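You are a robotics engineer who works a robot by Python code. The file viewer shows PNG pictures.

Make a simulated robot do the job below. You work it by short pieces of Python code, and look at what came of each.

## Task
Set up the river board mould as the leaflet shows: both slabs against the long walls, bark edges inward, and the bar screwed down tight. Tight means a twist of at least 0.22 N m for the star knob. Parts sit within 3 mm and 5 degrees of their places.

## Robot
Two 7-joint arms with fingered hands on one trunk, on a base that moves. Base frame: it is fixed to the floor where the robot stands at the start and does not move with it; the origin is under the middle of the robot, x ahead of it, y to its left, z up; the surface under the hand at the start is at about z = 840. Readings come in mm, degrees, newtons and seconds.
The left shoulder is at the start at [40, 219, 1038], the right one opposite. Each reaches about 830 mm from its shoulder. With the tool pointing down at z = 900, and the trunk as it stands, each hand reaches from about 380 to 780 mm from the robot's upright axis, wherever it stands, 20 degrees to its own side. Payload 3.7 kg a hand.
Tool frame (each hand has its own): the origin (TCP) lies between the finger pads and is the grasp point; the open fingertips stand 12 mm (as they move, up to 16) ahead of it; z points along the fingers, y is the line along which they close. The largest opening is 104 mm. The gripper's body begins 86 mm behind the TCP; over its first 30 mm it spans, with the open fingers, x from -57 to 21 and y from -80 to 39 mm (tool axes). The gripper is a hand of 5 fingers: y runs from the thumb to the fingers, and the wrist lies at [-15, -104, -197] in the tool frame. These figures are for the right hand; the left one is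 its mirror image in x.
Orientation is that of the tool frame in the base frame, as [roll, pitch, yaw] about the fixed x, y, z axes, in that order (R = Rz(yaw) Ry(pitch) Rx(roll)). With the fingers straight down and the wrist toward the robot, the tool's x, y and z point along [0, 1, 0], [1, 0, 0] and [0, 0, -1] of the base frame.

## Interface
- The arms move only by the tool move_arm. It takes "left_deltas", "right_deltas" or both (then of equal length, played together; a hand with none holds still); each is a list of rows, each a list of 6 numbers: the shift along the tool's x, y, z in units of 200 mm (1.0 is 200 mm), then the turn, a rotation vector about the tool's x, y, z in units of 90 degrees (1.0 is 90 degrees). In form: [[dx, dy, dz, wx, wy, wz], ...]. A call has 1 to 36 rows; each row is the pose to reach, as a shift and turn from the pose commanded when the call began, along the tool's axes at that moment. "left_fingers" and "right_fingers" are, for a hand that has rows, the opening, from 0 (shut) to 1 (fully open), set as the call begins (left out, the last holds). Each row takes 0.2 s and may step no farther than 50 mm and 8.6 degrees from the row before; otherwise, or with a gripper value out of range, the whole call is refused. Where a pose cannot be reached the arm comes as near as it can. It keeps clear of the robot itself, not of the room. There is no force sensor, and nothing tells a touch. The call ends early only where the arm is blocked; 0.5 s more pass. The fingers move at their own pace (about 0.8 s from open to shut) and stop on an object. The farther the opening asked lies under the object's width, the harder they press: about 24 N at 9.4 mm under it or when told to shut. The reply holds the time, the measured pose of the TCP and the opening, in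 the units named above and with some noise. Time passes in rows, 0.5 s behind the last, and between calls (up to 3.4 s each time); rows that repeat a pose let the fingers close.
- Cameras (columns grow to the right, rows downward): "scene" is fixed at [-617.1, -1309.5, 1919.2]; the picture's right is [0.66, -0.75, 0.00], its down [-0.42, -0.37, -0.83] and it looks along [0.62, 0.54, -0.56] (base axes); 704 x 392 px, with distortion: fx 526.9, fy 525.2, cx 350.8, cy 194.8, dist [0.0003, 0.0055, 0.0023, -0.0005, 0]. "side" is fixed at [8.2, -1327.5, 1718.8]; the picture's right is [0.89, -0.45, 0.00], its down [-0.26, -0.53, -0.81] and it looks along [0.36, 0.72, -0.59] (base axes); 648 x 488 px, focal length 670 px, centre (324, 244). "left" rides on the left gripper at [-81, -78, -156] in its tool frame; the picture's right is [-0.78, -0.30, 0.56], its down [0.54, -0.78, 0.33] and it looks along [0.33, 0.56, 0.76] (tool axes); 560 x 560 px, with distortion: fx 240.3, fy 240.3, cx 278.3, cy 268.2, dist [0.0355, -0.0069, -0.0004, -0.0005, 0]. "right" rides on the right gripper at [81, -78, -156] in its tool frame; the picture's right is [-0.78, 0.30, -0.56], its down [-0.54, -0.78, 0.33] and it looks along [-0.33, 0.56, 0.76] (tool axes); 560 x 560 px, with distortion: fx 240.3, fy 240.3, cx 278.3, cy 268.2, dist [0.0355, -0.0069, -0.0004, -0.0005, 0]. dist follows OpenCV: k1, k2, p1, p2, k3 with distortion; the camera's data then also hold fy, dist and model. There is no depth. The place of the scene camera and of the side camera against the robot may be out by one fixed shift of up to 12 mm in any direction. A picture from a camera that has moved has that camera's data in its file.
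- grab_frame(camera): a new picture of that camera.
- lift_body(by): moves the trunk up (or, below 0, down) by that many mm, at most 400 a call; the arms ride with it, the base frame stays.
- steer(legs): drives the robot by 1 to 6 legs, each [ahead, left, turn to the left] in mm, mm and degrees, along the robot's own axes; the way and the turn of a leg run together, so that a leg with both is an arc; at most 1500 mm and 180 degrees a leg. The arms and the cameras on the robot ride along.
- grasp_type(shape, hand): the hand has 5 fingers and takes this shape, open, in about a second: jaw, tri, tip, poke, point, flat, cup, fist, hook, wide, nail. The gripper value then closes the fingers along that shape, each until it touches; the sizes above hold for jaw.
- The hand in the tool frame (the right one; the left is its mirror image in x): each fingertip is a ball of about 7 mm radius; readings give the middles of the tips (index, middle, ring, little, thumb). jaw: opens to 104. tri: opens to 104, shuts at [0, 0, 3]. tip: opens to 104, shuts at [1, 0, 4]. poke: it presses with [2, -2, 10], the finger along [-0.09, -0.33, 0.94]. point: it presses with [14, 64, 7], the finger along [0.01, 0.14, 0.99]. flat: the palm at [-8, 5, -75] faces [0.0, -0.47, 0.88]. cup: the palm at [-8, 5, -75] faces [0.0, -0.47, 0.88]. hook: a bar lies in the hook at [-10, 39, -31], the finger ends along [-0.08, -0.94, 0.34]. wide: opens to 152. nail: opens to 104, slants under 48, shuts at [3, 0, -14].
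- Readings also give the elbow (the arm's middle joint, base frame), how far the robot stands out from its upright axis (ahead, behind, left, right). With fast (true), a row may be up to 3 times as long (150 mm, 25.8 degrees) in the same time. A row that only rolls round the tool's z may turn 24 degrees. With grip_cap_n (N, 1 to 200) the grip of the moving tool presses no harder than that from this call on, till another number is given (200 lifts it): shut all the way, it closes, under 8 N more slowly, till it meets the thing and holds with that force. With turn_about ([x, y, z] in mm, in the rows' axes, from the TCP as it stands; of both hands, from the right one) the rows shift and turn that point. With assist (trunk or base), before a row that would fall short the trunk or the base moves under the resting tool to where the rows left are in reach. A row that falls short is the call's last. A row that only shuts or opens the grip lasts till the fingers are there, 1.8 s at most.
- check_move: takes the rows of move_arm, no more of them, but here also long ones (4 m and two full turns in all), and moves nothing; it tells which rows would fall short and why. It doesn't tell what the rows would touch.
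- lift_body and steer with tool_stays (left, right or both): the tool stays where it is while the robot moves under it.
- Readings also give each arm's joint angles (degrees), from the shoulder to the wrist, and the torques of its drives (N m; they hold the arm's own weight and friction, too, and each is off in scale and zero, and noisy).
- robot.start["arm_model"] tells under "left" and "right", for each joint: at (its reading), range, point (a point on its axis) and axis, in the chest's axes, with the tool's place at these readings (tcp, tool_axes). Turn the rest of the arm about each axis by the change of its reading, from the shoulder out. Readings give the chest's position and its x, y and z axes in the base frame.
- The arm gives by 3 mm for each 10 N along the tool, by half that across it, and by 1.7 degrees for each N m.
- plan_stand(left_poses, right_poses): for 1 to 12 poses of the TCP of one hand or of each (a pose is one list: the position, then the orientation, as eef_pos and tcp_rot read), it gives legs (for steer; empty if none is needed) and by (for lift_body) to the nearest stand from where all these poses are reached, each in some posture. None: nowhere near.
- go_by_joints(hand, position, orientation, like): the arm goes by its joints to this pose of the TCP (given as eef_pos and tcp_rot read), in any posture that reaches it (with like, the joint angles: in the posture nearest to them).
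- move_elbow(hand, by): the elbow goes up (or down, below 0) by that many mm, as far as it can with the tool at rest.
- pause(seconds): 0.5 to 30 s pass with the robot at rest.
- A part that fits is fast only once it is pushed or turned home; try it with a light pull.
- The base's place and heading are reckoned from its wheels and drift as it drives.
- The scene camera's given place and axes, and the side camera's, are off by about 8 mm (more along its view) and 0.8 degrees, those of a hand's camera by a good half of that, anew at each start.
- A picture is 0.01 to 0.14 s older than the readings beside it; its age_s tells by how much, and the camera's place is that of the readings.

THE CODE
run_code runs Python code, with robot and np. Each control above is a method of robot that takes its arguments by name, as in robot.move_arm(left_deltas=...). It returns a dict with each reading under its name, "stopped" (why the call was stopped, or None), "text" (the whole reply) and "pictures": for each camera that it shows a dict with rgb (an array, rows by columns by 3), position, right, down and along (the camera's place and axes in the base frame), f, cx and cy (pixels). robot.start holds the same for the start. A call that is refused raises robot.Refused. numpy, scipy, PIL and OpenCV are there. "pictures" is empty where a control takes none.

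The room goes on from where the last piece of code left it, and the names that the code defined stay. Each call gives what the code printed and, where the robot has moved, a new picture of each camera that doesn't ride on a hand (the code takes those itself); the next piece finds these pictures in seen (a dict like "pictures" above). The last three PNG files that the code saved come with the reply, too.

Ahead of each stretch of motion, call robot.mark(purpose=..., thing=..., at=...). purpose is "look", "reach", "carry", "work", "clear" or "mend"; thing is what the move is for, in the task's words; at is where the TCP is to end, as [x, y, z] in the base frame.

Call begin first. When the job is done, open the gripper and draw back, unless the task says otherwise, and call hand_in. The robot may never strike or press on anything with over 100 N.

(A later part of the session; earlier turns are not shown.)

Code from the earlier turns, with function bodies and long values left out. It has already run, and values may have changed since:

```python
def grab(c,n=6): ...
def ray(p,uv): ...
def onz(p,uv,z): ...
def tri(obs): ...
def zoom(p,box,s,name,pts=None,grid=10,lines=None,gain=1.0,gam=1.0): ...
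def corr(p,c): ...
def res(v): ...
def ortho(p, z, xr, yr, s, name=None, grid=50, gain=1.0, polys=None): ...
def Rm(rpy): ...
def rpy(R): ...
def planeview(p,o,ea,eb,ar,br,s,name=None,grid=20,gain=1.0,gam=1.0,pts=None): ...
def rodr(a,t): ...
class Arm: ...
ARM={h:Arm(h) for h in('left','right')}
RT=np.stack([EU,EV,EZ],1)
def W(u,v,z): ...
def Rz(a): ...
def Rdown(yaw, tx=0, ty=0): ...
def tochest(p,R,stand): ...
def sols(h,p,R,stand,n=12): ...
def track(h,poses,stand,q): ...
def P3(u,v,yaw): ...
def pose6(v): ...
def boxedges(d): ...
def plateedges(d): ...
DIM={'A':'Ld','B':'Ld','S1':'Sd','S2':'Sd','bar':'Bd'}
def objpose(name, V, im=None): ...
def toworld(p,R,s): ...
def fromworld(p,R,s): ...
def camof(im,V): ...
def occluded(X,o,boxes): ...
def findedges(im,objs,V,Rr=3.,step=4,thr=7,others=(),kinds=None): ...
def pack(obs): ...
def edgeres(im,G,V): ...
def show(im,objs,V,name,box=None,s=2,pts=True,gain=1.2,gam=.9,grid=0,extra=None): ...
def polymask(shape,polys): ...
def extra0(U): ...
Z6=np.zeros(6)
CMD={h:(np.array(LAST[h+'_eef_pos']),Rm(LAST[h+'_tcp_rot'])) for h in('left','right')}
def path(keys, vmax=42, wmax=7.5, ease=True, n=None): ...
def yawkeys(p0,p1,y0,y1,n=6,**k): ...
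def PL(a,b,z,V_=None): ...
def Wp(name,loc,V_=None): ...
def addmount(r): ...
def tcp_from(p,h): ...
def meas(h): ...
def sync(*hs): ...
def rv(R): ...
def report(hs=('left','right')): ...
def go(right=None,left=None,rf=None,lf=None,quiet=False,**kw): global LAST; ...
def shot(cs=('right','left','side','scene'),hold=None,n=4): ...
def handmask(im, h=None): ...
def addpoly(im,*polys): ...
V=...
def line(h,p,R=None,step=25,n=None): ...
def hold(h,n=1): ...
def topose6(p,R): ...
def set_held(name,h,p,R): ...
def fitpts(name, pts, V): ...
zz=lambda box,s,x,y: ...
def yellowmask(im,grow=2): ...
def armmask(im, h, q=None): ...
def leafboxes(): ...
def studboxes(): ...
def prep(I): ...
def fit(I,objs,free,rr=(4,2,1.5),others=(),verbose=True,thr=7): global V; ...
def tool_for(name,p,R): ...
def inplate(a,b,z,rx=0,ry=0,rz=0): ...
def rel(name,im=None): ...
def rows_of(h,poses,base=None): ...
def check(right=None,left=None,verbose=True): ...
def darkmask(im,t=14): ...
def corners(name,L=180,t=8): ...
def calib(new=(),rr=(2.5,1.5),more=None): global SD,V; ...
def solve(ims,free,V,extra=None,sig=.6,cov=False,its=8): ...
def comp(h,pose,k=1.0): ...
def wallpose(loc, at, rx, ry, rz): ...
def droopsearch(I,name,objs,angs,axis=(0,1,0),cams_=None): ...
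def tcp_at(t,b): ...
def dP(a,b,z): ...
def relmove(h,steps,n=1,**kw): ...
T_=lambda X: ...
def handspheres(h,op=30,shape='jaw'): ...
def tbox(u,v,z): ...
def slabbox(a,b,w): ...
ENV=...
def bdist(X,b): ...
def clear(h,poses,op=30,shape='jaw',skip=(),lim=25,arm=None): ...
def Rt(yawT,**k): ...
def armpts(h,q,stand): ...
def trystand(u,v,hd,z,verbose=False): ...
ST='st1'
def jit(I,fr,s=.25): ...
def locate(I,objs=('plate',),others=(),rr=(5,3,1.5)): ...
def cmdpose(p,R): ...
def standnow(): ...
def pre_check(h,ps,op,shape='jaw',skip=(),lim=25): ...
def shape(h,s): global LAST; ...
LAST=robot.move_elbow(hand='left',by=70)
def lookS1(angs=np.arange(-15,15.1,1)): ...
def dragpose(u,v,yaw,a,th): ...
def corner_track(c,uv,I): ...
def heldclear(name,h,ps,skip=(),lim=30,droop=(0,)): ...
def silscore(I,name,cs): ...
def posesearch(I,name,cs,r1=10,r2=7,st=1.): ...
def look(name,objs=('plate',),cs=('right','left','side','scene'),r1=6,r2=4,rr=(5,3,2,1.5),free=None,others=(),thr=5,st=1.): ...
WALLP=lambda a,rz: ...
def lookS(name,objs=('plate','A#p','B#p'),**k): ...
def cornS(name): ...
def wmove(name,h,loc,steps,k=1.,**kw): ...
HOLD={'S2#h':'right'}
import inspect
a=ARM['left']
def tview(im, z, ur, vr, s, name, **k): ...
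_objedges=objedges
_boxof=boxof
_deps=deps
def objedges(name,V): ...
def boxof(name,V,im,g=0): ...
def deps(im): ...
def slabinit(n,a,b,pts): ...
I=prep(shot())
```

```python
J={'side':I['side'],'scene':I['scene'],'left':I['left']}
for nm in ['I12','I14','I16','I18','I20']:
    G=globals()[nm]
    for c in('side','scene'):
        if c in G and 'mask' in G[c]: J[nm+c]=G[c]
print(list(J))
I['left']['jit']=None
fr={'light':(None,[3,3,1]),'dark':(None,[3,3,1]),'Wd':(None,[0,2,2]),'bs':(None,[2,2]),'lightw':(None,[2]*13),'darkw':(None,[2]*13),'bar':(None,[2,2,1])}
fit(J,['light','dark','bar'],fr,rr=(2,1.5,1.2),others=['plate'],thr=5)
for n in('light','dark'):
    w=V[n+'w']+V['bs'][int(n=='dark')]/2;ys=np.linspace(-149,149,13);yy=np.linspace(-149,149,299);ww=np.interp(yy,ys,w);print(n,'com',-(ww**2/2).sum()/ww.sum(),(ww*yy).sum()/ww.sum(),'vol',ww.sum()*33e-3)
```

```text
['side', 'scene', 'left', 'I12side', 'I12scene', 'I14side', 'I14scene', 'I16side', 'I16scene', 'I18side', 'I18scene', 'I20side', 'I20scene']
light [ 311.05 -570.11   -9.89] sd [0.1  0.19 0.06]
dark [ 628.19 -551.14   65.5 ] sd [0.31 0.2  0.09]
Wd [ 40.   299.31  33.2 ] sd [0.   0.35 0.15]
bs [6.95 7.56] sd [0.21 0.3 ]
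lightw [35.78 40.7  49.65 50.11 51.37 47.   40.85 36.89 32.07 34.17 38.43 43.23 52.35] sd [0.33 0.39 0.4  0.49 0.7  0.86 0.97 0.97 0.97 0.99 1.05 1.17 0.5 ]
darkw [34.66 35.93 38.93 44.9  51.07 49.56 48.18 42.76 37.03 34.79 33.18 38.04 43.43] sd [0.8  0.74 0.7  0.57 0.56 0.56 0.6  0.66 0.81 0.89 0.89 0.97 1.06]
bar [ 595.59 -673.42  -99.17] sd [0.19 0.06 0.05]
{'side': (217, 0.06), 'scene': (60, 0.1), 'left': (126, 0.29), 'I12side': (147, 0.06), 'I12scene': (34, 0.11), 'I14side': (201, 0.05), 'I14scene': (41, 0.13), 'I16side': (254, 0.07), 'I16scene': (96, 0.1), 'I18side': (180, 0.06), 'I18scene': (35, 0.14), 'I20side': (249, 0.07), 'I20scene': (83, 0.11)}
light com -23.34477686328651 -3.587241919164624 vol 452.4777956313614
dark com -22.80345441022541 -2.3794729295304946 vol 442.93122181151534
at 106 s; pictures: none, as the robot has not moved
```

```python
def gp(name,loc,yawoff,tx=0,ty=0,pose=None):
    p,R=pose or objpose(name,V);yaw=rpy(R)[2];return p+R@np.array(loc,float),Rdown(yaw+yawoff,tx,ty)
for h in('left','right'):
    t,R,ps,ax=ARM[h].fk(np.array(LAST[h+'_joint angles']));print(h,ps[1].round(),np.linalg.norm(ps[3]-ps[1]),np.linalg.norm(ps[5]-ps[3]),(R.T@(ps[5]-t)).round())
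for q4 in(5,30,60,100,130,140):
    q=np.array(LAST['right_joint angles']);q[3]=q4;t,R,ps,ax=ARM['right'].fk(q);print(q4,np.linalg.norm(ps[5]-ps[1]))
TASK={'darkpick':('left',gp('dark',[-23,-2,18],180)),'darkplace':('left',gp(0,[-23,0,18],180,pose=inplate(-55,0,0,0,0,180))),
'lightpick':('right',gp('light',[-23,-3,18],0)),'lightplace':('right',gp(0,[-23,0,18],0,pose=inplate(45,0,0,0,0,0))),
'barpick':('right',gp('bar',[0,0,8],180)),'barplace':('right',gp(0,[0,0,8],180,pose=inplate(0,0,50,0,0,-90))),'barhigh':('right',gp(0,[0,0,8],180,pose=inplate(0,0,120,0,0,-90)))}
def wd(h,p,R,stand):
    pc,Rc=tochest(p,R,stand);sx=1 if h=='right' else -1;w=pc+Rc@[-15*sx,-104,-197];sh=np.array([40,-219*sx,0]);return np.linalg.norm(w-sh),w
def ST_(u,v,hd,z):
    w=W(u,v,0);return (w[0],w[1],hd-8.3,z)
best=[]
for u in range(-50,200,25):
  for v in range(-500,0,25):
    for hd in range(-40,31,10):
      for z in(0,100,180):
        s=ST_(u,v,hd,z);d={k:wd(h,*pr,s)[0] for k,(h,pr) in TASK.items()}
        m=lambda ks:min(min(d[k]-270,590-d[k]) for k in ks)
        best.append((m(d),m([k for k in d if k!='darkpick']),m([k for k in d if 'barpick'!=k and k!='darkpick']),(u,v,hd,z),{k:int(x) for k,x in d.items()}))
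for i in range(3):
    best.sort(key=lambda b:-b[i]);print(i);[print(round(b[i]),b[3],b[4]) for b in best[:5]]
```

```text
left [ 40. 221.   0.] 317.78113207276044 293.48871041127194 [  15. -104. -197.]
right [  40. -217.    1.] 317.8076990443585 293.4851599223145 [ -15. -104. -197.]
5 611.1466855940231
30 599.5740633429982
60 548.3761421343062
100 423.11251405338623
130 294.83427388882967
140 247.23929063280818
0
-37 (175, -375, -30, 180) {'darkpick': 483, 'darkplace': 234, 'lightpick': 233, 'lightplace': 621, 'barpick': 626, 'barplace': 584, 'barhigh': 576}
-42 (100, -375, -10, 180) {'darkpick': 623, 'darkplace': 257, 'lightpick': 235, 'lightplace': 631, 'barpick': 623, 'barplace': 593, 'barhigh': 585}
-42 (100, -350, -10, 180) {'darkpick': 632, 'darkplace': 244, 'lightpick': 230, 'lightplace': 610, 'barpick': 627, 'barplace': 574, 'barhigh': 567}
-43 (150, -375, -20, 180) {'darkpick': 541, 'darkplace': 227, 'lightpick': 227, 'lightplace': 623, 'barpick': 613, 'barplace': 583, 'barhigh': 576}
-47 (125, -375, -20, 180) {'darkpick': 563, 'darkplace': 237, 'lightpick': 244, 'lightplace': 635, 'barpick': 637, 'barplace': 599, 'barhigh': 592}
1
-1 (150, -125, 20, 180) {'darkpick': 803, 'darkplace': 285, 'lightpick': 269, 'lightplace': 324, 'barpick': 591, 'barplace': 289, 'barhigh': 273}
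-3 (125, -150, 30, 180) {'darkpick': 834, 'darkplace': 326, 'lightpick': 267, 'lightplace': 323, 'barpick': 584, 'barplace': 286, 'barhigh': 270}
-14 (100, -150, 30, 180) {'darkpick': 855, 'darkplace': 348, 'lightpick': 267, 'lightplace': 333, 'barpick': 603, 'barplace': 304, 'barhigh': 290}
-15 (125, -125, 30, 180) {'darkpick': 847, 'darkplace': 333, 'lightpick': 287, 'lightplace': 303, 'barpick': 600, 'barplace': 272, 'barhigh': 255}
-15 (175, -125, 20, 180) {'darkpick': 784, 'darkplace': 266, 'lightpick': 270, 'lightplace': 315, 'barpick': 573, 'barplace': 271, 'barhigh': 254}
2
130 (-25, -25, 10, 180) {'darkpick': 971, 'darkplace': 441, 'lightpick': 399, 'lightplace': 405, 'barpick': 803, 'barplace': 443, 'barhigh': 433}
122 (-50, -25, 10, 180) {'darkpick': 991, 'darkplace': 461, 'lightpick': 413, 'lightplace': 426, 'barpick': 823, 'barplace': 467, 'barhigh': 457}
119 (-50, -25, 10, 100) {'darkpick': 981, 'darkplace': 444, 'lightpick': 389, 'lightplace': 407, 'barpick': 812, 'barplace': 457, 'barhigh': 459}
119 (0, -25, 0, 180) {'darkpick': 920, 'darkplace': 388, 'lightpick': 398, 'lightplace': 420, 'barpick': 808, 'barplace': 457, 'barhigh': 447}
117 (-50, -50, 10, 180) {'darkpick': 977, 'darkplace': 450, 'lightpick': 395, 'lightplace': 437, 'barpick': 810, 'barplace': 472, 'barhigh': 463}
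at 106 s; pictures: none, as the robot has not moved
```

```python
def handspheres(h,op=30,shape='jaw'):
    sx=1 if h=='right' else -1;S=[];ty=op/2+7
    def chain(pts,r,nm):
        for a,b in zip(pts[:-1],pts[1:]):
            for s in np.linspace(0,1,4): S.append((np.array(a)+(np.array(b)-np.array(a))*s,r,nm))
    k=op/104
    chain([(7,23,-82),(7,30+13*k+4,-38),(6,ty+10*(1-k),-12),(6,ty,4)] if shape=='tip' else [(7,23,-82),(7,42+20*k,-38),(7,ty+13*(1-k),-12),(7,ty,4)],8,'index')
    if shape in('jaw','tri'): chain([(-11,26,-86),(-11,45+20*k,-36),(-10,ty+15*(1-k),-10),(-9,ty,4)],8,'middle')
    if shape=='jaw':
        chain([(-29,25,-83),(-29,44+20*k,-38),(-28,ty+15*(1-k),-13),(-28,ty,0)],8,'ring')
        chain([(-48,22,-76),(-46,32+14*k,-42),(-44,ty+10*(1-k),-24),(-42,ty,-12)],8,'little')
    else:
        for x in(-11,-29,-48)[int(shape=='tri'):]: chain([(x,25,-83),(x,32,-38),(x,5,-35),(x,-5,-50)],9,'curled')
    chain([(0,-ty-5,-22),(0,-ty,3)],8.5,'thumb');chain([(2,-36-8*k,-55),(0,-ty-5,-22)],10,'thumb');chain([(3,-30,-90),(2,-36-8*k,-62)],16,'thumb')
    for x in(-40,-18,6):
        for s in np.linspace(0,1,6): S.append((np.array([x*(1-s*.4)-6*s,20-75*s,-85-42*s]),18,'palm'))
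    for c_,r_,nm in [((-15,-65,-145),37,'flange'),((-15,-85,-170),40,'flange'),((-15,-104,-197),52,'wrist'),((86,-86,-167),25,'cam'),((50,-85,-170),10,'cam')]: S.append((np.array(c_,float),r_,nm))
    return np.array([s[0] for s in S])*[sx,1,1],np.array([s[1] for s in S],float),[s[2] for s in S]
def C(p,R): return cmdpose(p,R)
def up(pr,dz): return (pr[0]+[0,0,dz],pr[1])
stn=standnow()
for ty in(-20,-12,12,20):
  for tx in(0,8):
    g=C(*gp('dark',[-24,-2,18],180,tx,ty));print(ty,tx,wd('left',*g,stn)[0].round(),T_(g[0]+g[1]@[15,-104,-197]))
```

```text
-20 0 724.0 [[ 802.3 -399.4 1039.9]]
-20 8 734.0 [[ 798.5 -427.9 1051.7]]
-12 0 699.0 [[ 777.4 -392.2 1049.5]]
-12 8 707.0 [[ 772.  -420.2 1061.8]]
12 0 619.0 [[ 698.7 -369.4 1055.7]]
12 8 623.0 [[ 688.3 -396.  1068. ]]
20 0 592.0 [[ 672.8 -361.9 1050.1]]
20 8 595.0 [[ 660.8 -388.  1061.9]]
at 106 s; pictures: none, as the robot has not moved
```

```python
TY=21
gD=C(*gp('dark',[-24,-2,17],180,0,TY));print(T_(gD[0]),rpy(gD[1]))
kL=[CMD['left'],C(W(560,-170,1040),Rt(-35,ty=14)),C(W(660,-400,985),Rt(-92,ty=TY)),up(gD,70)]
pL=path(kL)
pR=path([CMD['right'],up(CMD['right'],50),C(W(480,-290,1010),Rt(72,tx=-12)),C(W(545,-540,1030),Rt(32,tx=-12)),C(W(515,-745,1000),Rt(-1.6,tx=-12))])
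pre_check('left',pL+path([up(gD,70),gD]),72,'tri');pre_check('right',pR,30,'tip',skip=('S2',))
print(len(pL),len(pR))
check(right=pR,left=hold('left',3)+pL)
# later: carry and place from stand A
q=track('left',pL+path([up(gD,70),gD]),stn,LAST['left_joint angles'])[-1][0]
carry=path([gD,up(gD,60),C(W(640,-380,1000),Rt(-60,ty=TY)),C(W(595,-268,1010),Rt(-4.75,ty=TY))]);tr=track('left',carry,stn,q);print(max(e for q,e in tr),tr[-1][0].round())
for sA in [(0,-75,0,0),(0,-50,0,0),(25,-75,8,0),(-20,-60,0,0)]:
    s=ST_(*sA);pl=gp(0,[-24,-2,17],180,0,TY,pose=inplate(-50,0,0,0,0,180));pl2=gp(0,[-24,-2,30],180,25,TY,pose=inplate(-80,0,0,0,0,180))
    t2=track('left',path([up(pl,100),pl,pl2]),s,tr[-1][0]);print(sA,max(e for q,e in t2).round(4),t2[-1][0].round(),[wd(h,*pr,s)[0].round() for h,pr in TASK.values()])
```

```text
[[ 695.1 -476.6  858.9]] [180.   -21.   -24.45]
left 19 rows; ik 0.006 [ 93. -20. -93.  38. 120. -55. -72.] {'dark': (5.3, 'middle', 18), 'table': (3.6, 'index', 18)}
right 17 rows; ik 0.0 [127. 116. -82. 124.  86. -86.  16.] {}
17 17
every row is in reach
0.0032899410976995453 [ 152.   -6. -125.   95.  111.  -62.   65.]
(0, -75, 0, 0) 0.0003 [ 137.   -4. -133.   95.  122.  -68.   65.] [np.float64(876.0), np.float64(339.0), np.float64(328.0), np.float64(425.0), np.float64(767.0), np.float64(467.0), np.float64(484.0)]
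(0, -50, 0, 0) 0.0002 [ 136.   -7. -132.   91.  124.  -70.   65.] [np.float64(891.0), np.float64(352.0), np.float64(346.0), np.float64(412.0), np.float64(780.0), np.float64(460.0), np.float64(478.0)]
(25, -75, 8, 0) 0.0003 [ 137.  -10. -128.   93.  123.  -68.   64.] [np.float64(882.0), np.float64(346.0), np.float64(299.0), np.float64(377.0), np.float64(725.0), np.float64(414.0), np.float64(433.0)]
(-20, -60, 0, 0) 0.0003 [ 134.   -6. -133.   88.  123.  -70.   62.] [np.float64(901.0), np.float64(364.0), np.float64(352.0), np.float64(434.0), np.float64(792.0), np.float64(482.0), np.float64(498.0)]
at 106 s; pictures: scene, side
```

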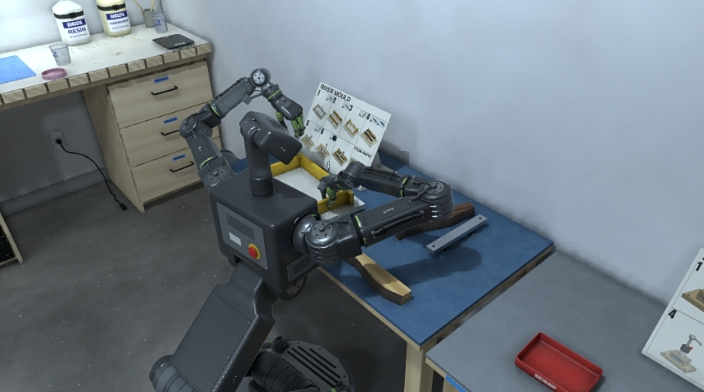

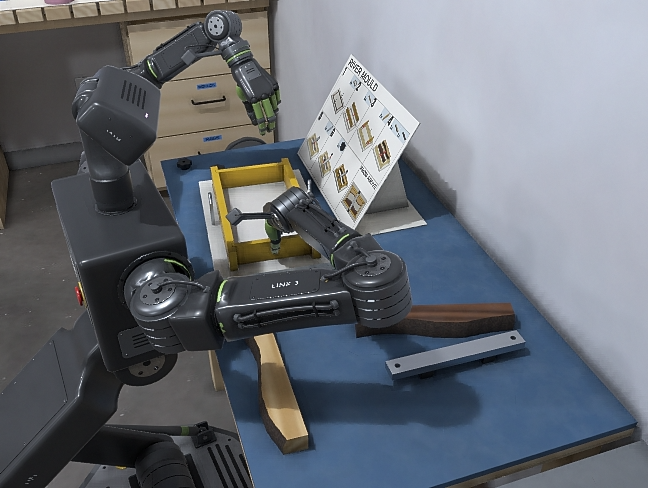

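```python
gD=C(*gp('dark',[-24,-2,23],180,0,TY))
pL=path([CMD['left'],C(W(560,-170,1040),Rt(-35,ty=14)),C(W(660,-400,985),Rt(-92,ty=TY)),up(gD,60)])
ok=check(right=hold('right',2)+pR,left=hold('left',6)+pL+path([up(gD,60),gD]))
if ok:
    robot.mark(purpose='clear',thing='second short wall',at=[float(x) for x in W(515,-745,1000)])
    p0=up(CMD['right'],2)
    go(right=[p0,p0],rf=28,quiet=True);HOLD.clear()
    pR=path([CMD['right'],up(CMD['right'],50),C(W(480,-290,1010),Rt(72,tx=-12)),C(W(545,-540,1030),Rt(32,tx=-12)),C(W(515,-745,1000),Rt(-1.6,tx=-12))])
    robot.mark(purpose='reach',thing='dark slab',at=[float(x) for x in gD[0]])
    go(right=pR,left=hold('left',3)+pL,lf=76)
    I=prep(shot())
    show(I['left'],['dark','bar'],V,'a.png',None,2,gain=1.3,gam=.8)
```

```text
every row is in reach
t 111.6
right pos [ 400.32 -809.91 1001.58] err [-0.85 -0.03  1.58] roterr [-0.01 -0.    0.09] open 28.7 q [127. 115. -81. 125.  86. -87.  17.]
left pos [ 617.61 -575.57  924.33] err [-1.37 -3.6  -0.56] roterr [ 0.27 -0.27 -0.03] open 76.9 q [ 95. -20. -79.  36. 109. -64. -69.]
at 112 s; pictures: scene, side, a.png
```

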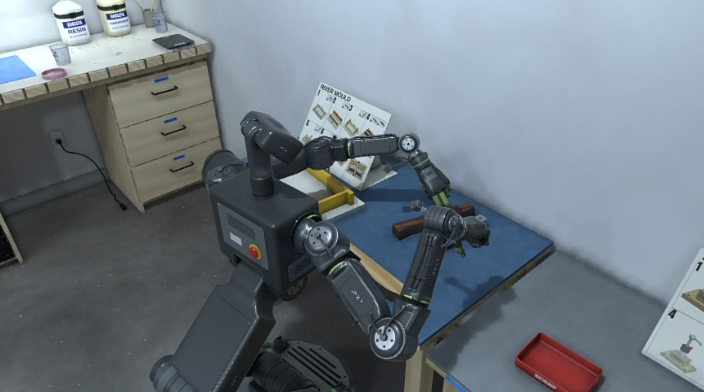

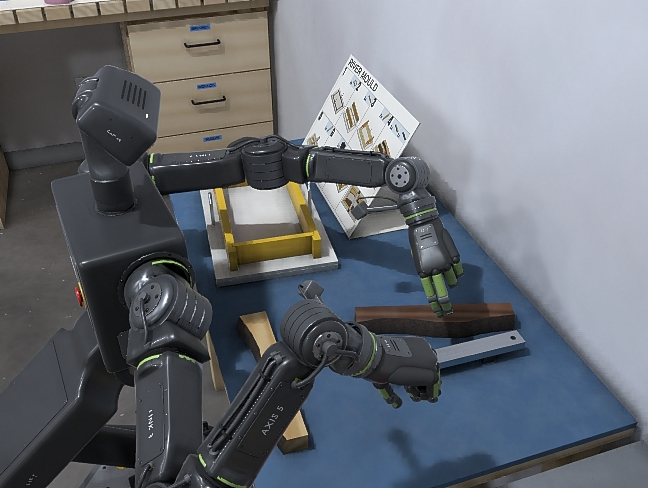

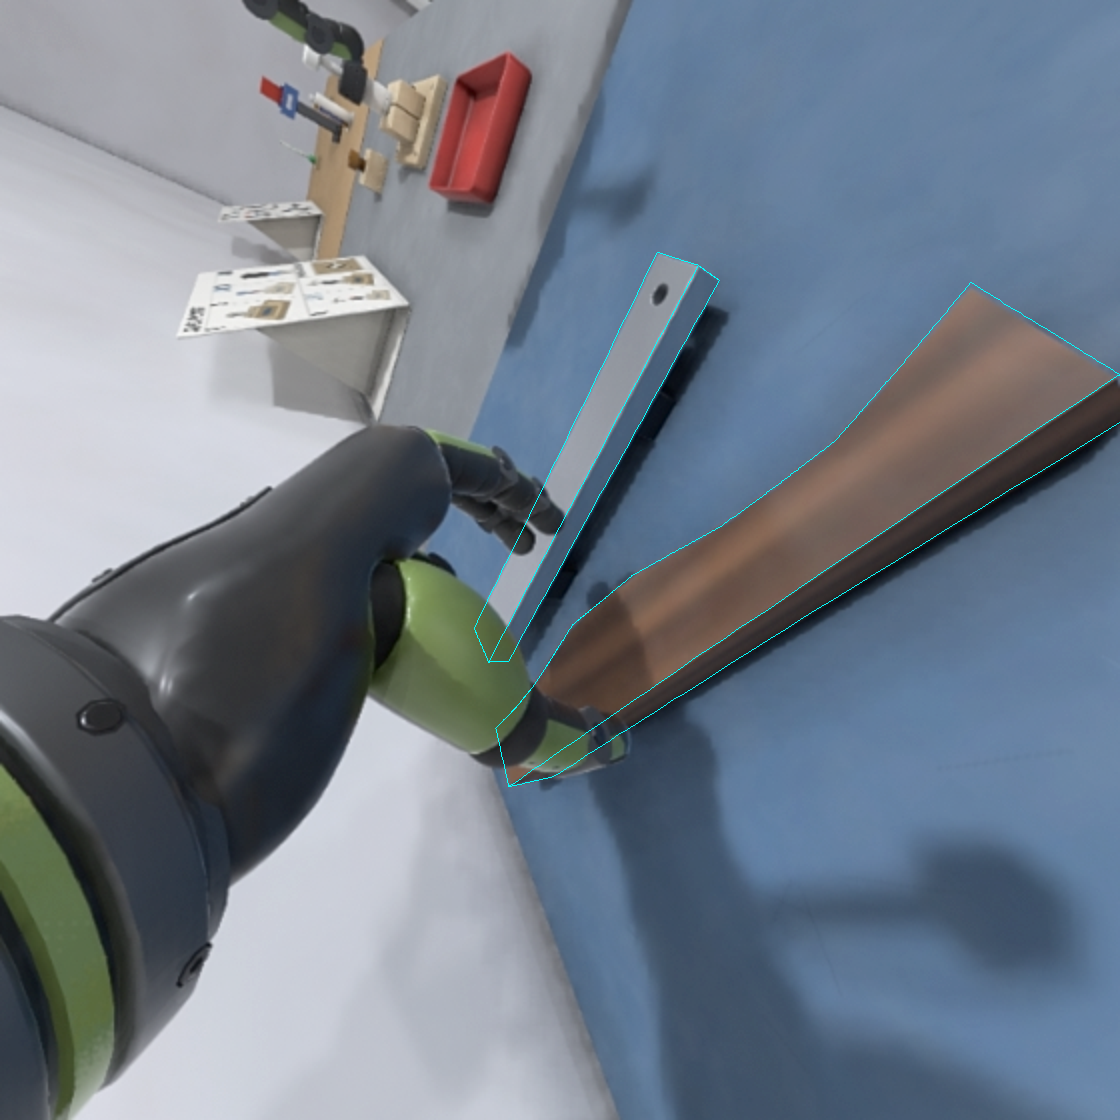

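```python
print(T_(LAST['left_elbow']),T_(LAST['right_elbow']))
Idark=I;J['l2']=I['left'];J['s2']=I['side'];V['jd']=np.zeros(6);I['left']['jit']='jd'
fr={'light':(None,[3,3,1]),'dark':(None,[3,3,1]),'Wd':(None,[0,2,2]),'bs':(None,[2,2]),'lightw':(None,[2]*13),'darkw':(None,[2]*13),'bar':(None,[2,2,1]),'jd':(Z6,[.7,.7,.7,.08,.08,.08])}
fit(J,['light','dark','bar'],fr,rr=(3,1.5,1.2),others=['plate'],thr=5)
gD=C(*gp('dark',[-24.5,-2,23],180,0,TY))
ps=path([CMD['left'],comp('left',gD)],vmax=25);pre_check('left',ps,76,'tri')
if check(left=ps):
    go(left=ps)
    go(left=hold('left',4),lf=0,grip_cap_n=16)
    print(LAST['left_fingertips'])
    I=prep(shot());show(I['left'],['dark'],V,'a.png',None,2,gain=1.3,gam=.8)
```

```text
[[ 457.3 -158.3 1067.6]] [[ 165.2 -810.8  968.5]]
light [ 311.03 -570.26   -9.9 ] sd [0.1  0.17 0.06]
dark [ 628.37 -551.26   65.47] sd [0.19 0.15 0.05]
Wd [ 40.   299.07  33.25] sd [0.   0.26 0.11]
bs [6.95 7.5 ] sd [0.21 0.21]
lightw [35.7  40.66 49.62 50.09 51.33 47.05 40.99 36.74 32.43 33.54 39.16 42.35 52.25] sd [0.33 0.38 0.4  0.49 0.7  0.86 0.96 0.96 0.96 0.97 0.99 1.   0.48]
darkw [34.55 35.82 39.04 44.84 50.99 49.73 48.17 42.89 37.08 35.05 33.46 38.05 43.15] sd [0.74 0.67 0.56 0.48 0.43 0.4  0.38 0.35 0.31 0.26 0.23 0.22 0.23]
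bar [ 595.58 -673.41  -99.19] sd [0.17 0.06 0.04]
jd [-0.45 -0.26 -0.61 -0.02  0.01 -0.07] sd [0.31 0.34 0.27 0.06 0.06 0.05]
{'side': (218, 0.06), 'scene': (60, 0.09), 'left': (125, 0.29), 'I12side': (148, 0.07), 'I12scene': (34, 0.1), 'I14side': (202, 0.05), 'I14scene': (41, 0.12), 'I16side': (256, 0.07), 'I16scene': (95, 0.1), 'I18side': (181, 0.06), 'I18scene': (35, 0.14), 'I20side': (252, 0.07), 'I20scene': (82, 0.12), 'l2': (303, 0.07), 's2': (147, 0.07)}
left 3 rows; ik 0.0 [ 89. -18. -82.  39. 107. -59. -70.] {'dark': (4.0, 'middle', 2), 'table': (10.5, 'index', 2)}
every row is in reach
t 113.3
left pos [ 620.86 -570.1   865.99] err [ 0.56 -1.15  0.53] roterr [ 0.22 -0.04  0.  ] open 76.9 q [ 89. -18. -83.  40. 108. -59. -70.]
t 116.5
left pos [ 619.16 -569.58  865.85] err [-1.14 -0.63  0.4 ] roterr [ 0.27 -0.03 -0.12] open 48.8 q [ 89. -18. -83.  40. 108. -59. -70.]
[[-8.1, 36.2, 4.2], [9.2, 36.4, 4.1], [25.1, -5.7, -64.1], [36.4, -6.6, -69.2], [-1.1, -27.3, 3.8]]
at 117 s; pictures: scene, side, a.png
```

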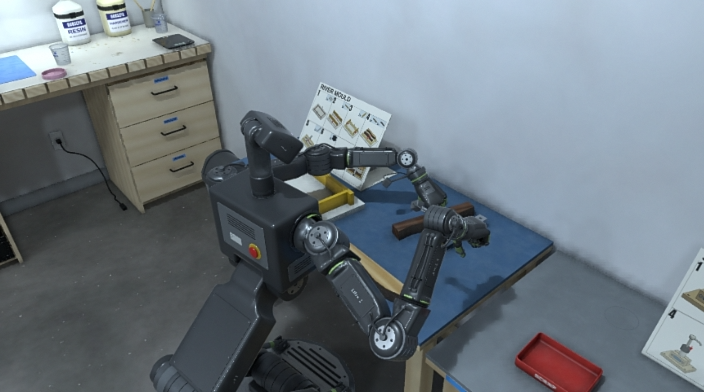

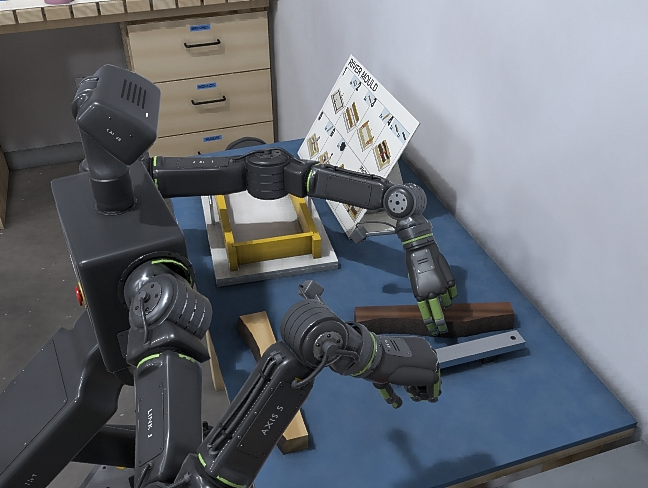

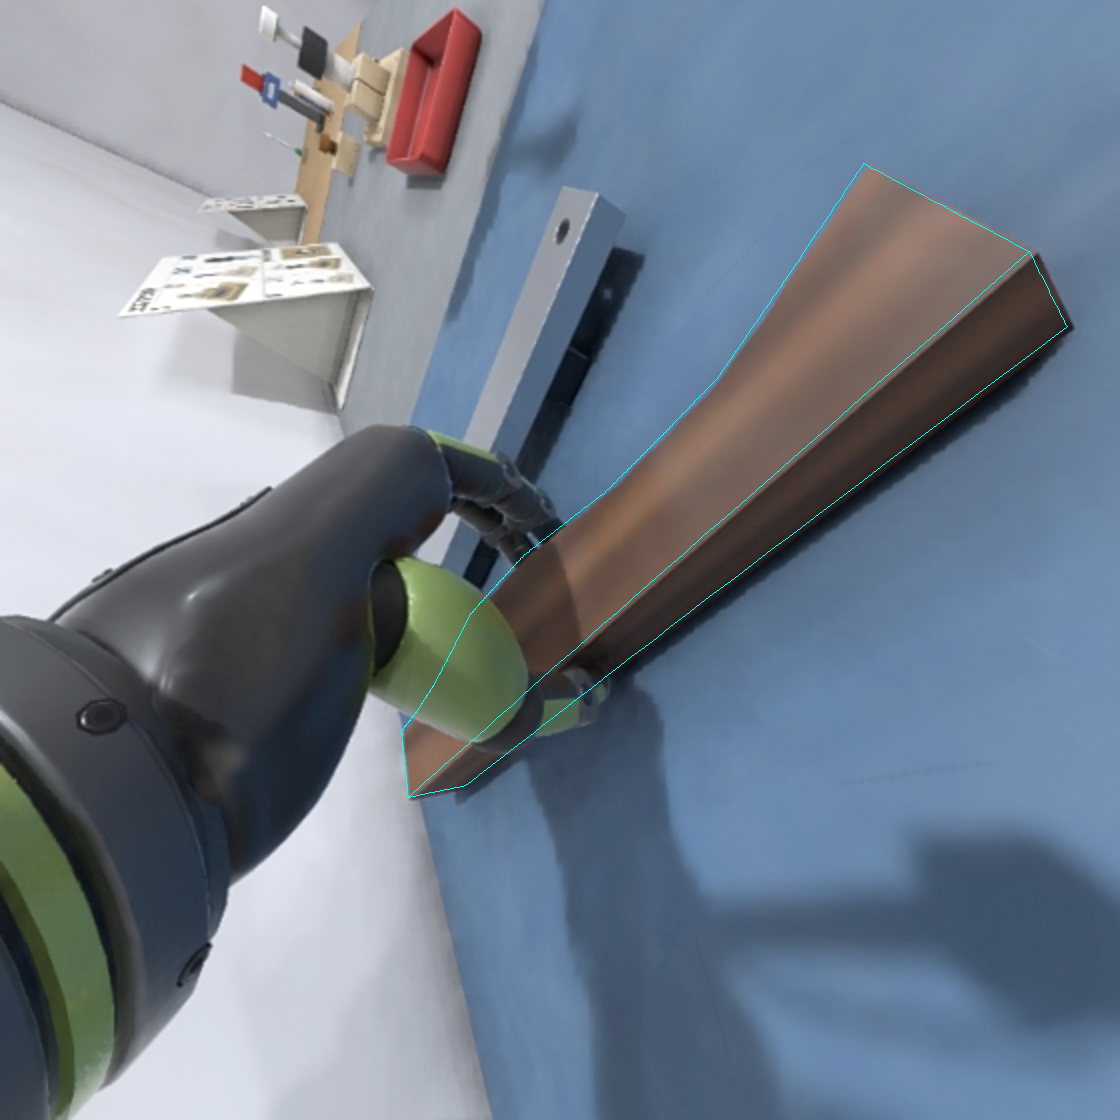

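```python
set_held('dark#h','left',*objpose('dark',V));HOLD['dark#h']='left';print(V['dark#h'])
robot.mark(purpose='carry',thing='dark slab',at=[float(x) for x in PL(-25,0,25)])
relmove('left',[(0,0,8,1),(0,0,24,1),(0,0,50,1),(0,0,70,1)])
I=look('dark#h',objs=(),cs=('left','side','scene'),r1=0,rr=(8,5,3,1.5),others=['bar'])
print(LAST['left_fingertips']);print(rpy(objpose('dark#h',V,I['left'])[1]))
show(I['left'],['dark#h'],V,'a.png',None,2,gain=1.3,gam=.8)
```

```text
[  -9.43  -21.74   22.01 -159.22    0.13  -90.05]
t 117.7
left pos [ 620.23 -569.12  936.02] err [-0.07 -0.17  0.57] roterr [ 0.3   0.01 -0.19] open 49.0 q [ 98. -19. -82.  35. 115. -64. -70.]
dark#h [ -10.86  -23.47   21.67 -156.77    1.13  -90.14] sd [0.22 0.23 0.2  0.05 0.09 0.06]
jjleft [ 0.14 -0.11  0.04 -0.01 -0.01 -0.  ] sd [0.22 0.23 0.18 0.03 0.03 0.03]
{'left': (200, 0.09), 'side': (76, 0.22), 'scene': (23, 0.14)}
[[-9.2, 35.9, 4.2], [8.2, 35.2, 3.8], [25.6, -3.8, -66.0], [37.4, -6.5, -70.2], [-1.1, -27.3, 3.8]]
[ 2.49 -0.92 65.84]
at 118 s; pictures: scene, side, a.png
```

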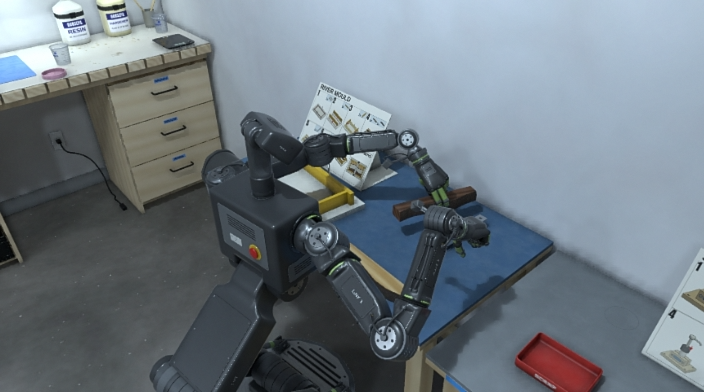

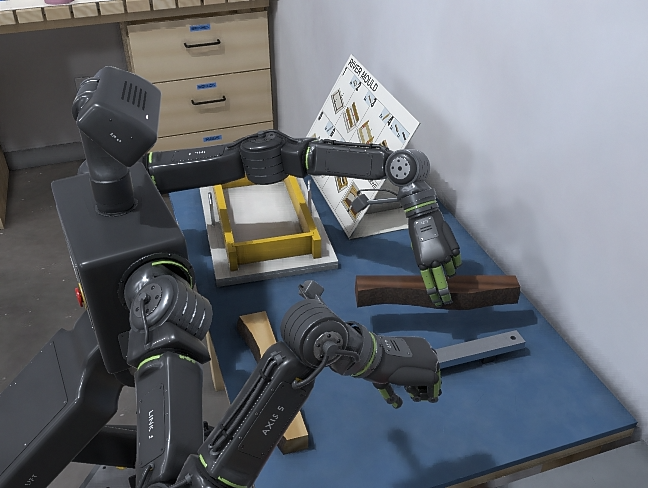

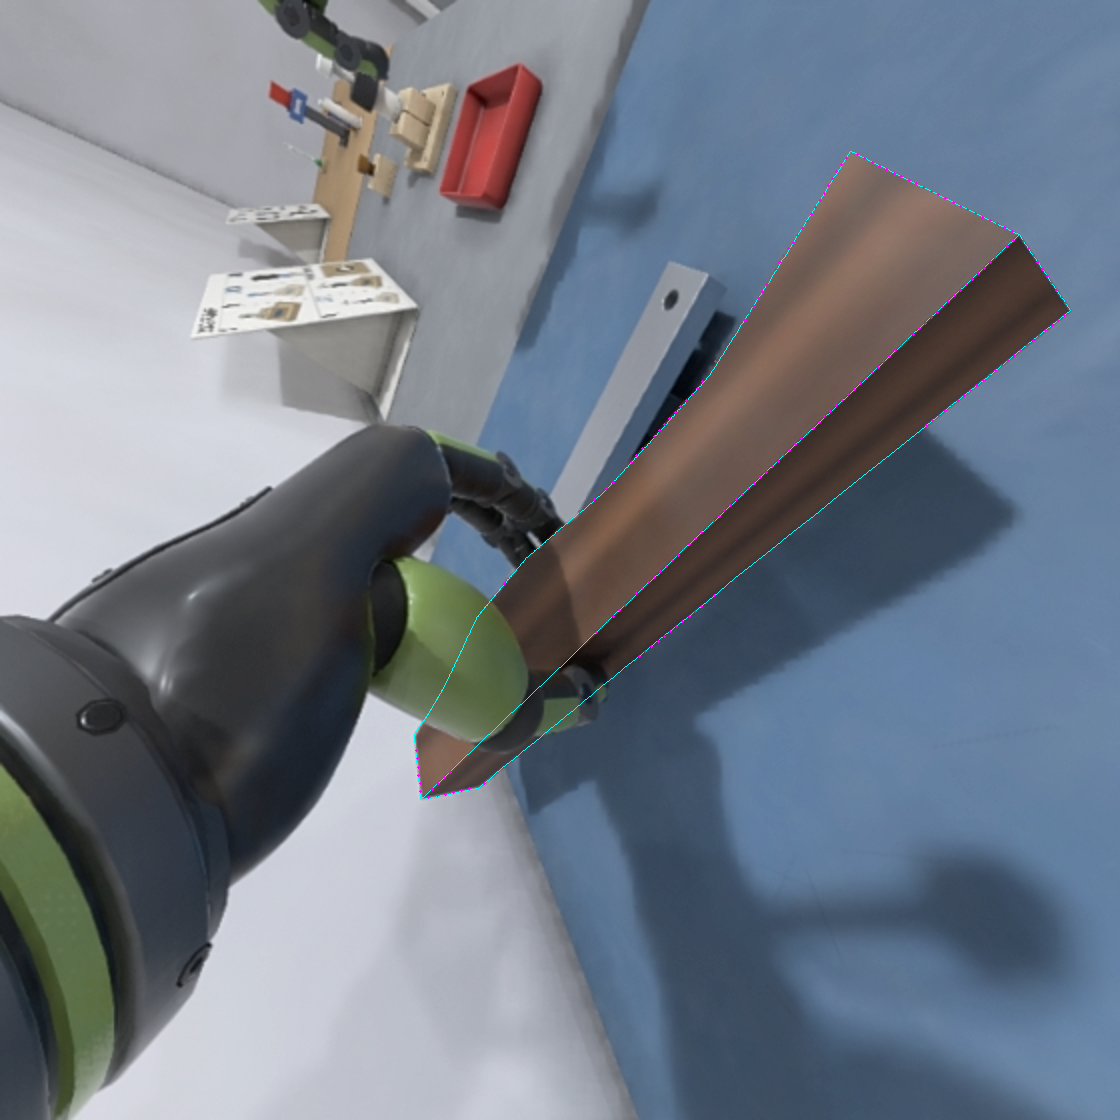

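```python
ENV.pop('dark',None)
tgt=W(0,-60,0);cur=np.array(LAST['robot x, y, heading']);d=tgt[:2]-cur[:2]-V[ST][:2];print('drive',d)
dW=np.r_[d,0]
pw,Rw=inplate(-48,0,112,0,0,180)
end=tool_for('dark#h',pw-dW,Rw);print(T_(end[0]),end[0][2])
mid=C(W(655,-400,985),Rt(-62,ty=TY))
ps=path([CMD['left'],mid,end],vmax=35,wmax=6.5)
pre_check('left',ps,48,'tri')
def heldclear(name,h,ps,skip=(),lim=30):
    hp,hR=pose6(V[name]);b=name.split('#')[0];d=V[DIM[b]];out={}
    xs=(0,-58) if b in('light','dark') else (-d[0]/2,d[0]/2)
    L=np.array([[x,y,z] for x in xs for y in np.linspace(-d[1]/2,d[1]/2,25) for z in((-18 if b=='bar' else 0),d[2]/2,d[2])]);Lh=L@hR.T+hp
    for i,(p,R) in enumerate(ps):
        p,R=toworld(p,R,V[ST]);Xs=p+Lh@R.T
        for k,bb in ENV.items():
            if k in skip: continue
            m=bdist(Xs,bb).min()
            if m<lim and(k not in out or m<out[k][0]): out[k]=(round(float(m),1),i)
    print(name,out)
heldclear('dark#h','left',ps+[(end[0]+dW*s,end[1]) for s in np.linspace(0,1,10)],lim=45)
print(clear('left',[(end[0]+dW*s,end[1]) for s in np.linspace(0,1,10)],48,'tri',lim=45))
if check(left=ps):
    go(left=ps)
    print(T_(LAST['left_elbow']))
```

```text
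drive [-111.51  254.16]
[[ 590.9 -274.  1000. ]] 999.9529400015145
left 17 rows; ik 0.0 [ 140.   -2. -113.   97.   96.  -76.   70.] {}
dark#h {'leaf': (30.6, 13), 'studF': (30.3, 20)}
{}
every row is in reach
t 122.3
left pos [ 546.87 -356.85  999.52] err [ 1.74 -0.42 -0.44] roterr [ 0.22 -0.05 -0.2 ] open 48.5 q [ 132.    1. -105.   97.   88.  -85.   70.]
[[ 393.   -53.5 1242.6]]
at 122 s; pictures: scene, side
```

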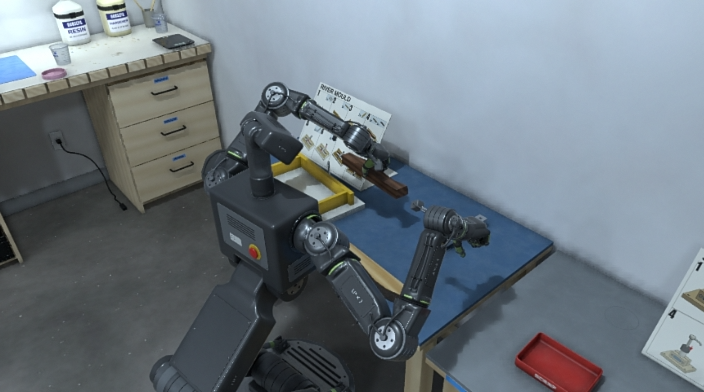

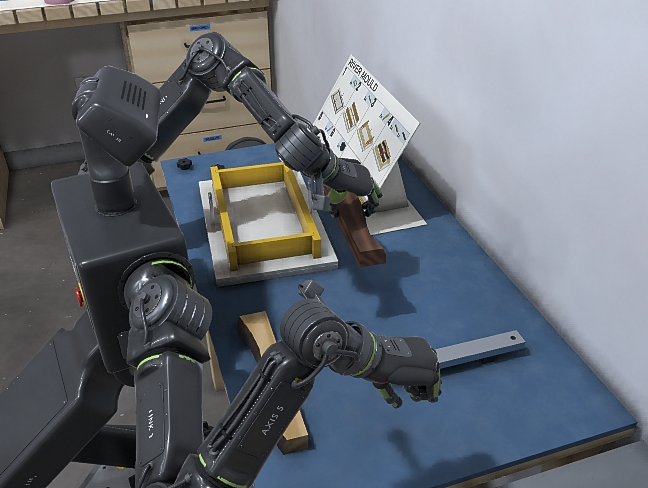

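```python
I=look('dark#h',objs=(),cs=('left','side'),r1=0,rr=(8,5,3,1.5),others=['bar'])
print(rel('dark#h')[0],rpy(rel('dark#h')[1]))
e=meas('left');heldclear('dark#h','left',[(e[0]+dW*s,e[1]) for s in np.linspace(0,1,20)],lim=45)
show(I['left'],['dark#h'],V,'a.png',None,2,gain=1.3,gam=.8)
```

```text
dark#h [ -11.49  -23.1    21.38 -154.77    1.87  -90.04] sd [0.25 0.23 0.27 0.07 0.09 0.07]
jjleft [-0.12 -0.42  0.17  0.01 -0.01 -0.  ] sd [0.2  0.21 0.24 0.03 0.03 0.03]
{'left': (192, 0.09), 'side': (33, 0.38)}
[ 120.16 -222.95  111.58] [  1.78  -0.72 180.  ]
dark#h {'studF': (24.5, 7)}
at 122 s; pictures: a.png
```

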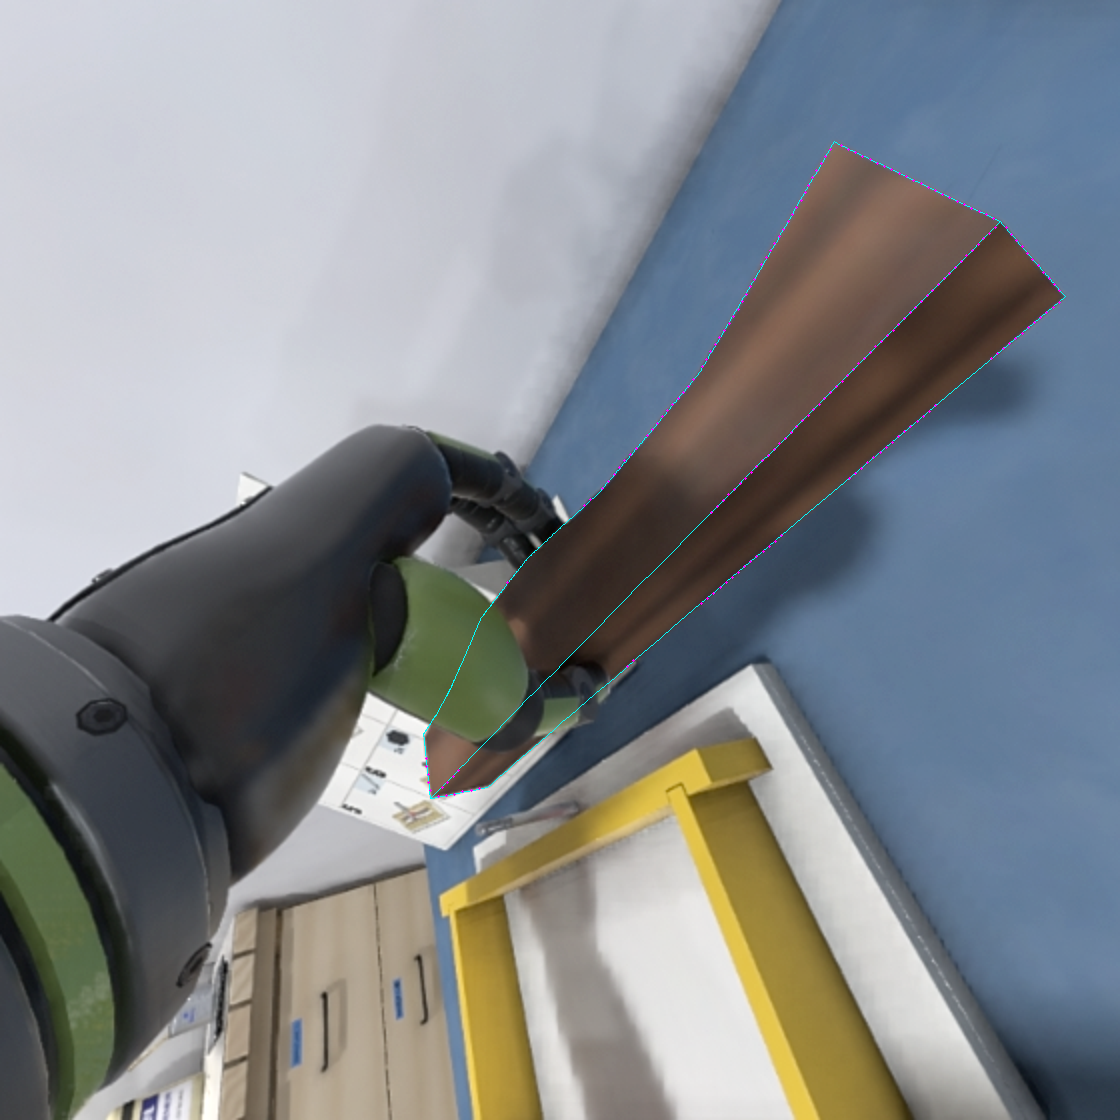

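```python
r=robot.steer(legs=[[float(d[0]),float(d[1]),0.0]]);LAST=r;print(r['stopped'],r['robot x, y, heading'],r['time_s'])
sync();ST='st2';V[ST]=V['st1'].copy()
I=prep(shot(hold=dict(HOLD)))
locate(I,['plate','A#p','B#p'],others=['dark#h','S1#p','S2#p'],rr=(8,5,3,1.5))
show(I['left'],['dark#h','plate','A#p','B#p','S2#p'],V,'a.png',None,2,gain=1.3,gam=.8)
show(I['right'],['light','plate','A#p','B#p','S2#p'],V,'b.png',None,2,gain=1.3,gam=.8)
```

```text
None [-9.6, -56.5, 0.1] 124.1
st2 [ 1.56 -3.21 -0.03] sd [0.28 0.37 0.04]
jjleft [ 0.1  -0.01  0.5  -0.02 -0.02  0.  ] sd [0.18 0.21 0.2  0.03 0.03 0.03]
jjright [-0.14  0.53  0.16 -0.05  0.   -0.04] sd [0.22 0.2  0.23 0.03 0.03 0.03]
{'left': (255, 0.09), 'right': (62, 0.12)}
at 124 s; pictures: scene, side, a.png, b.png
```

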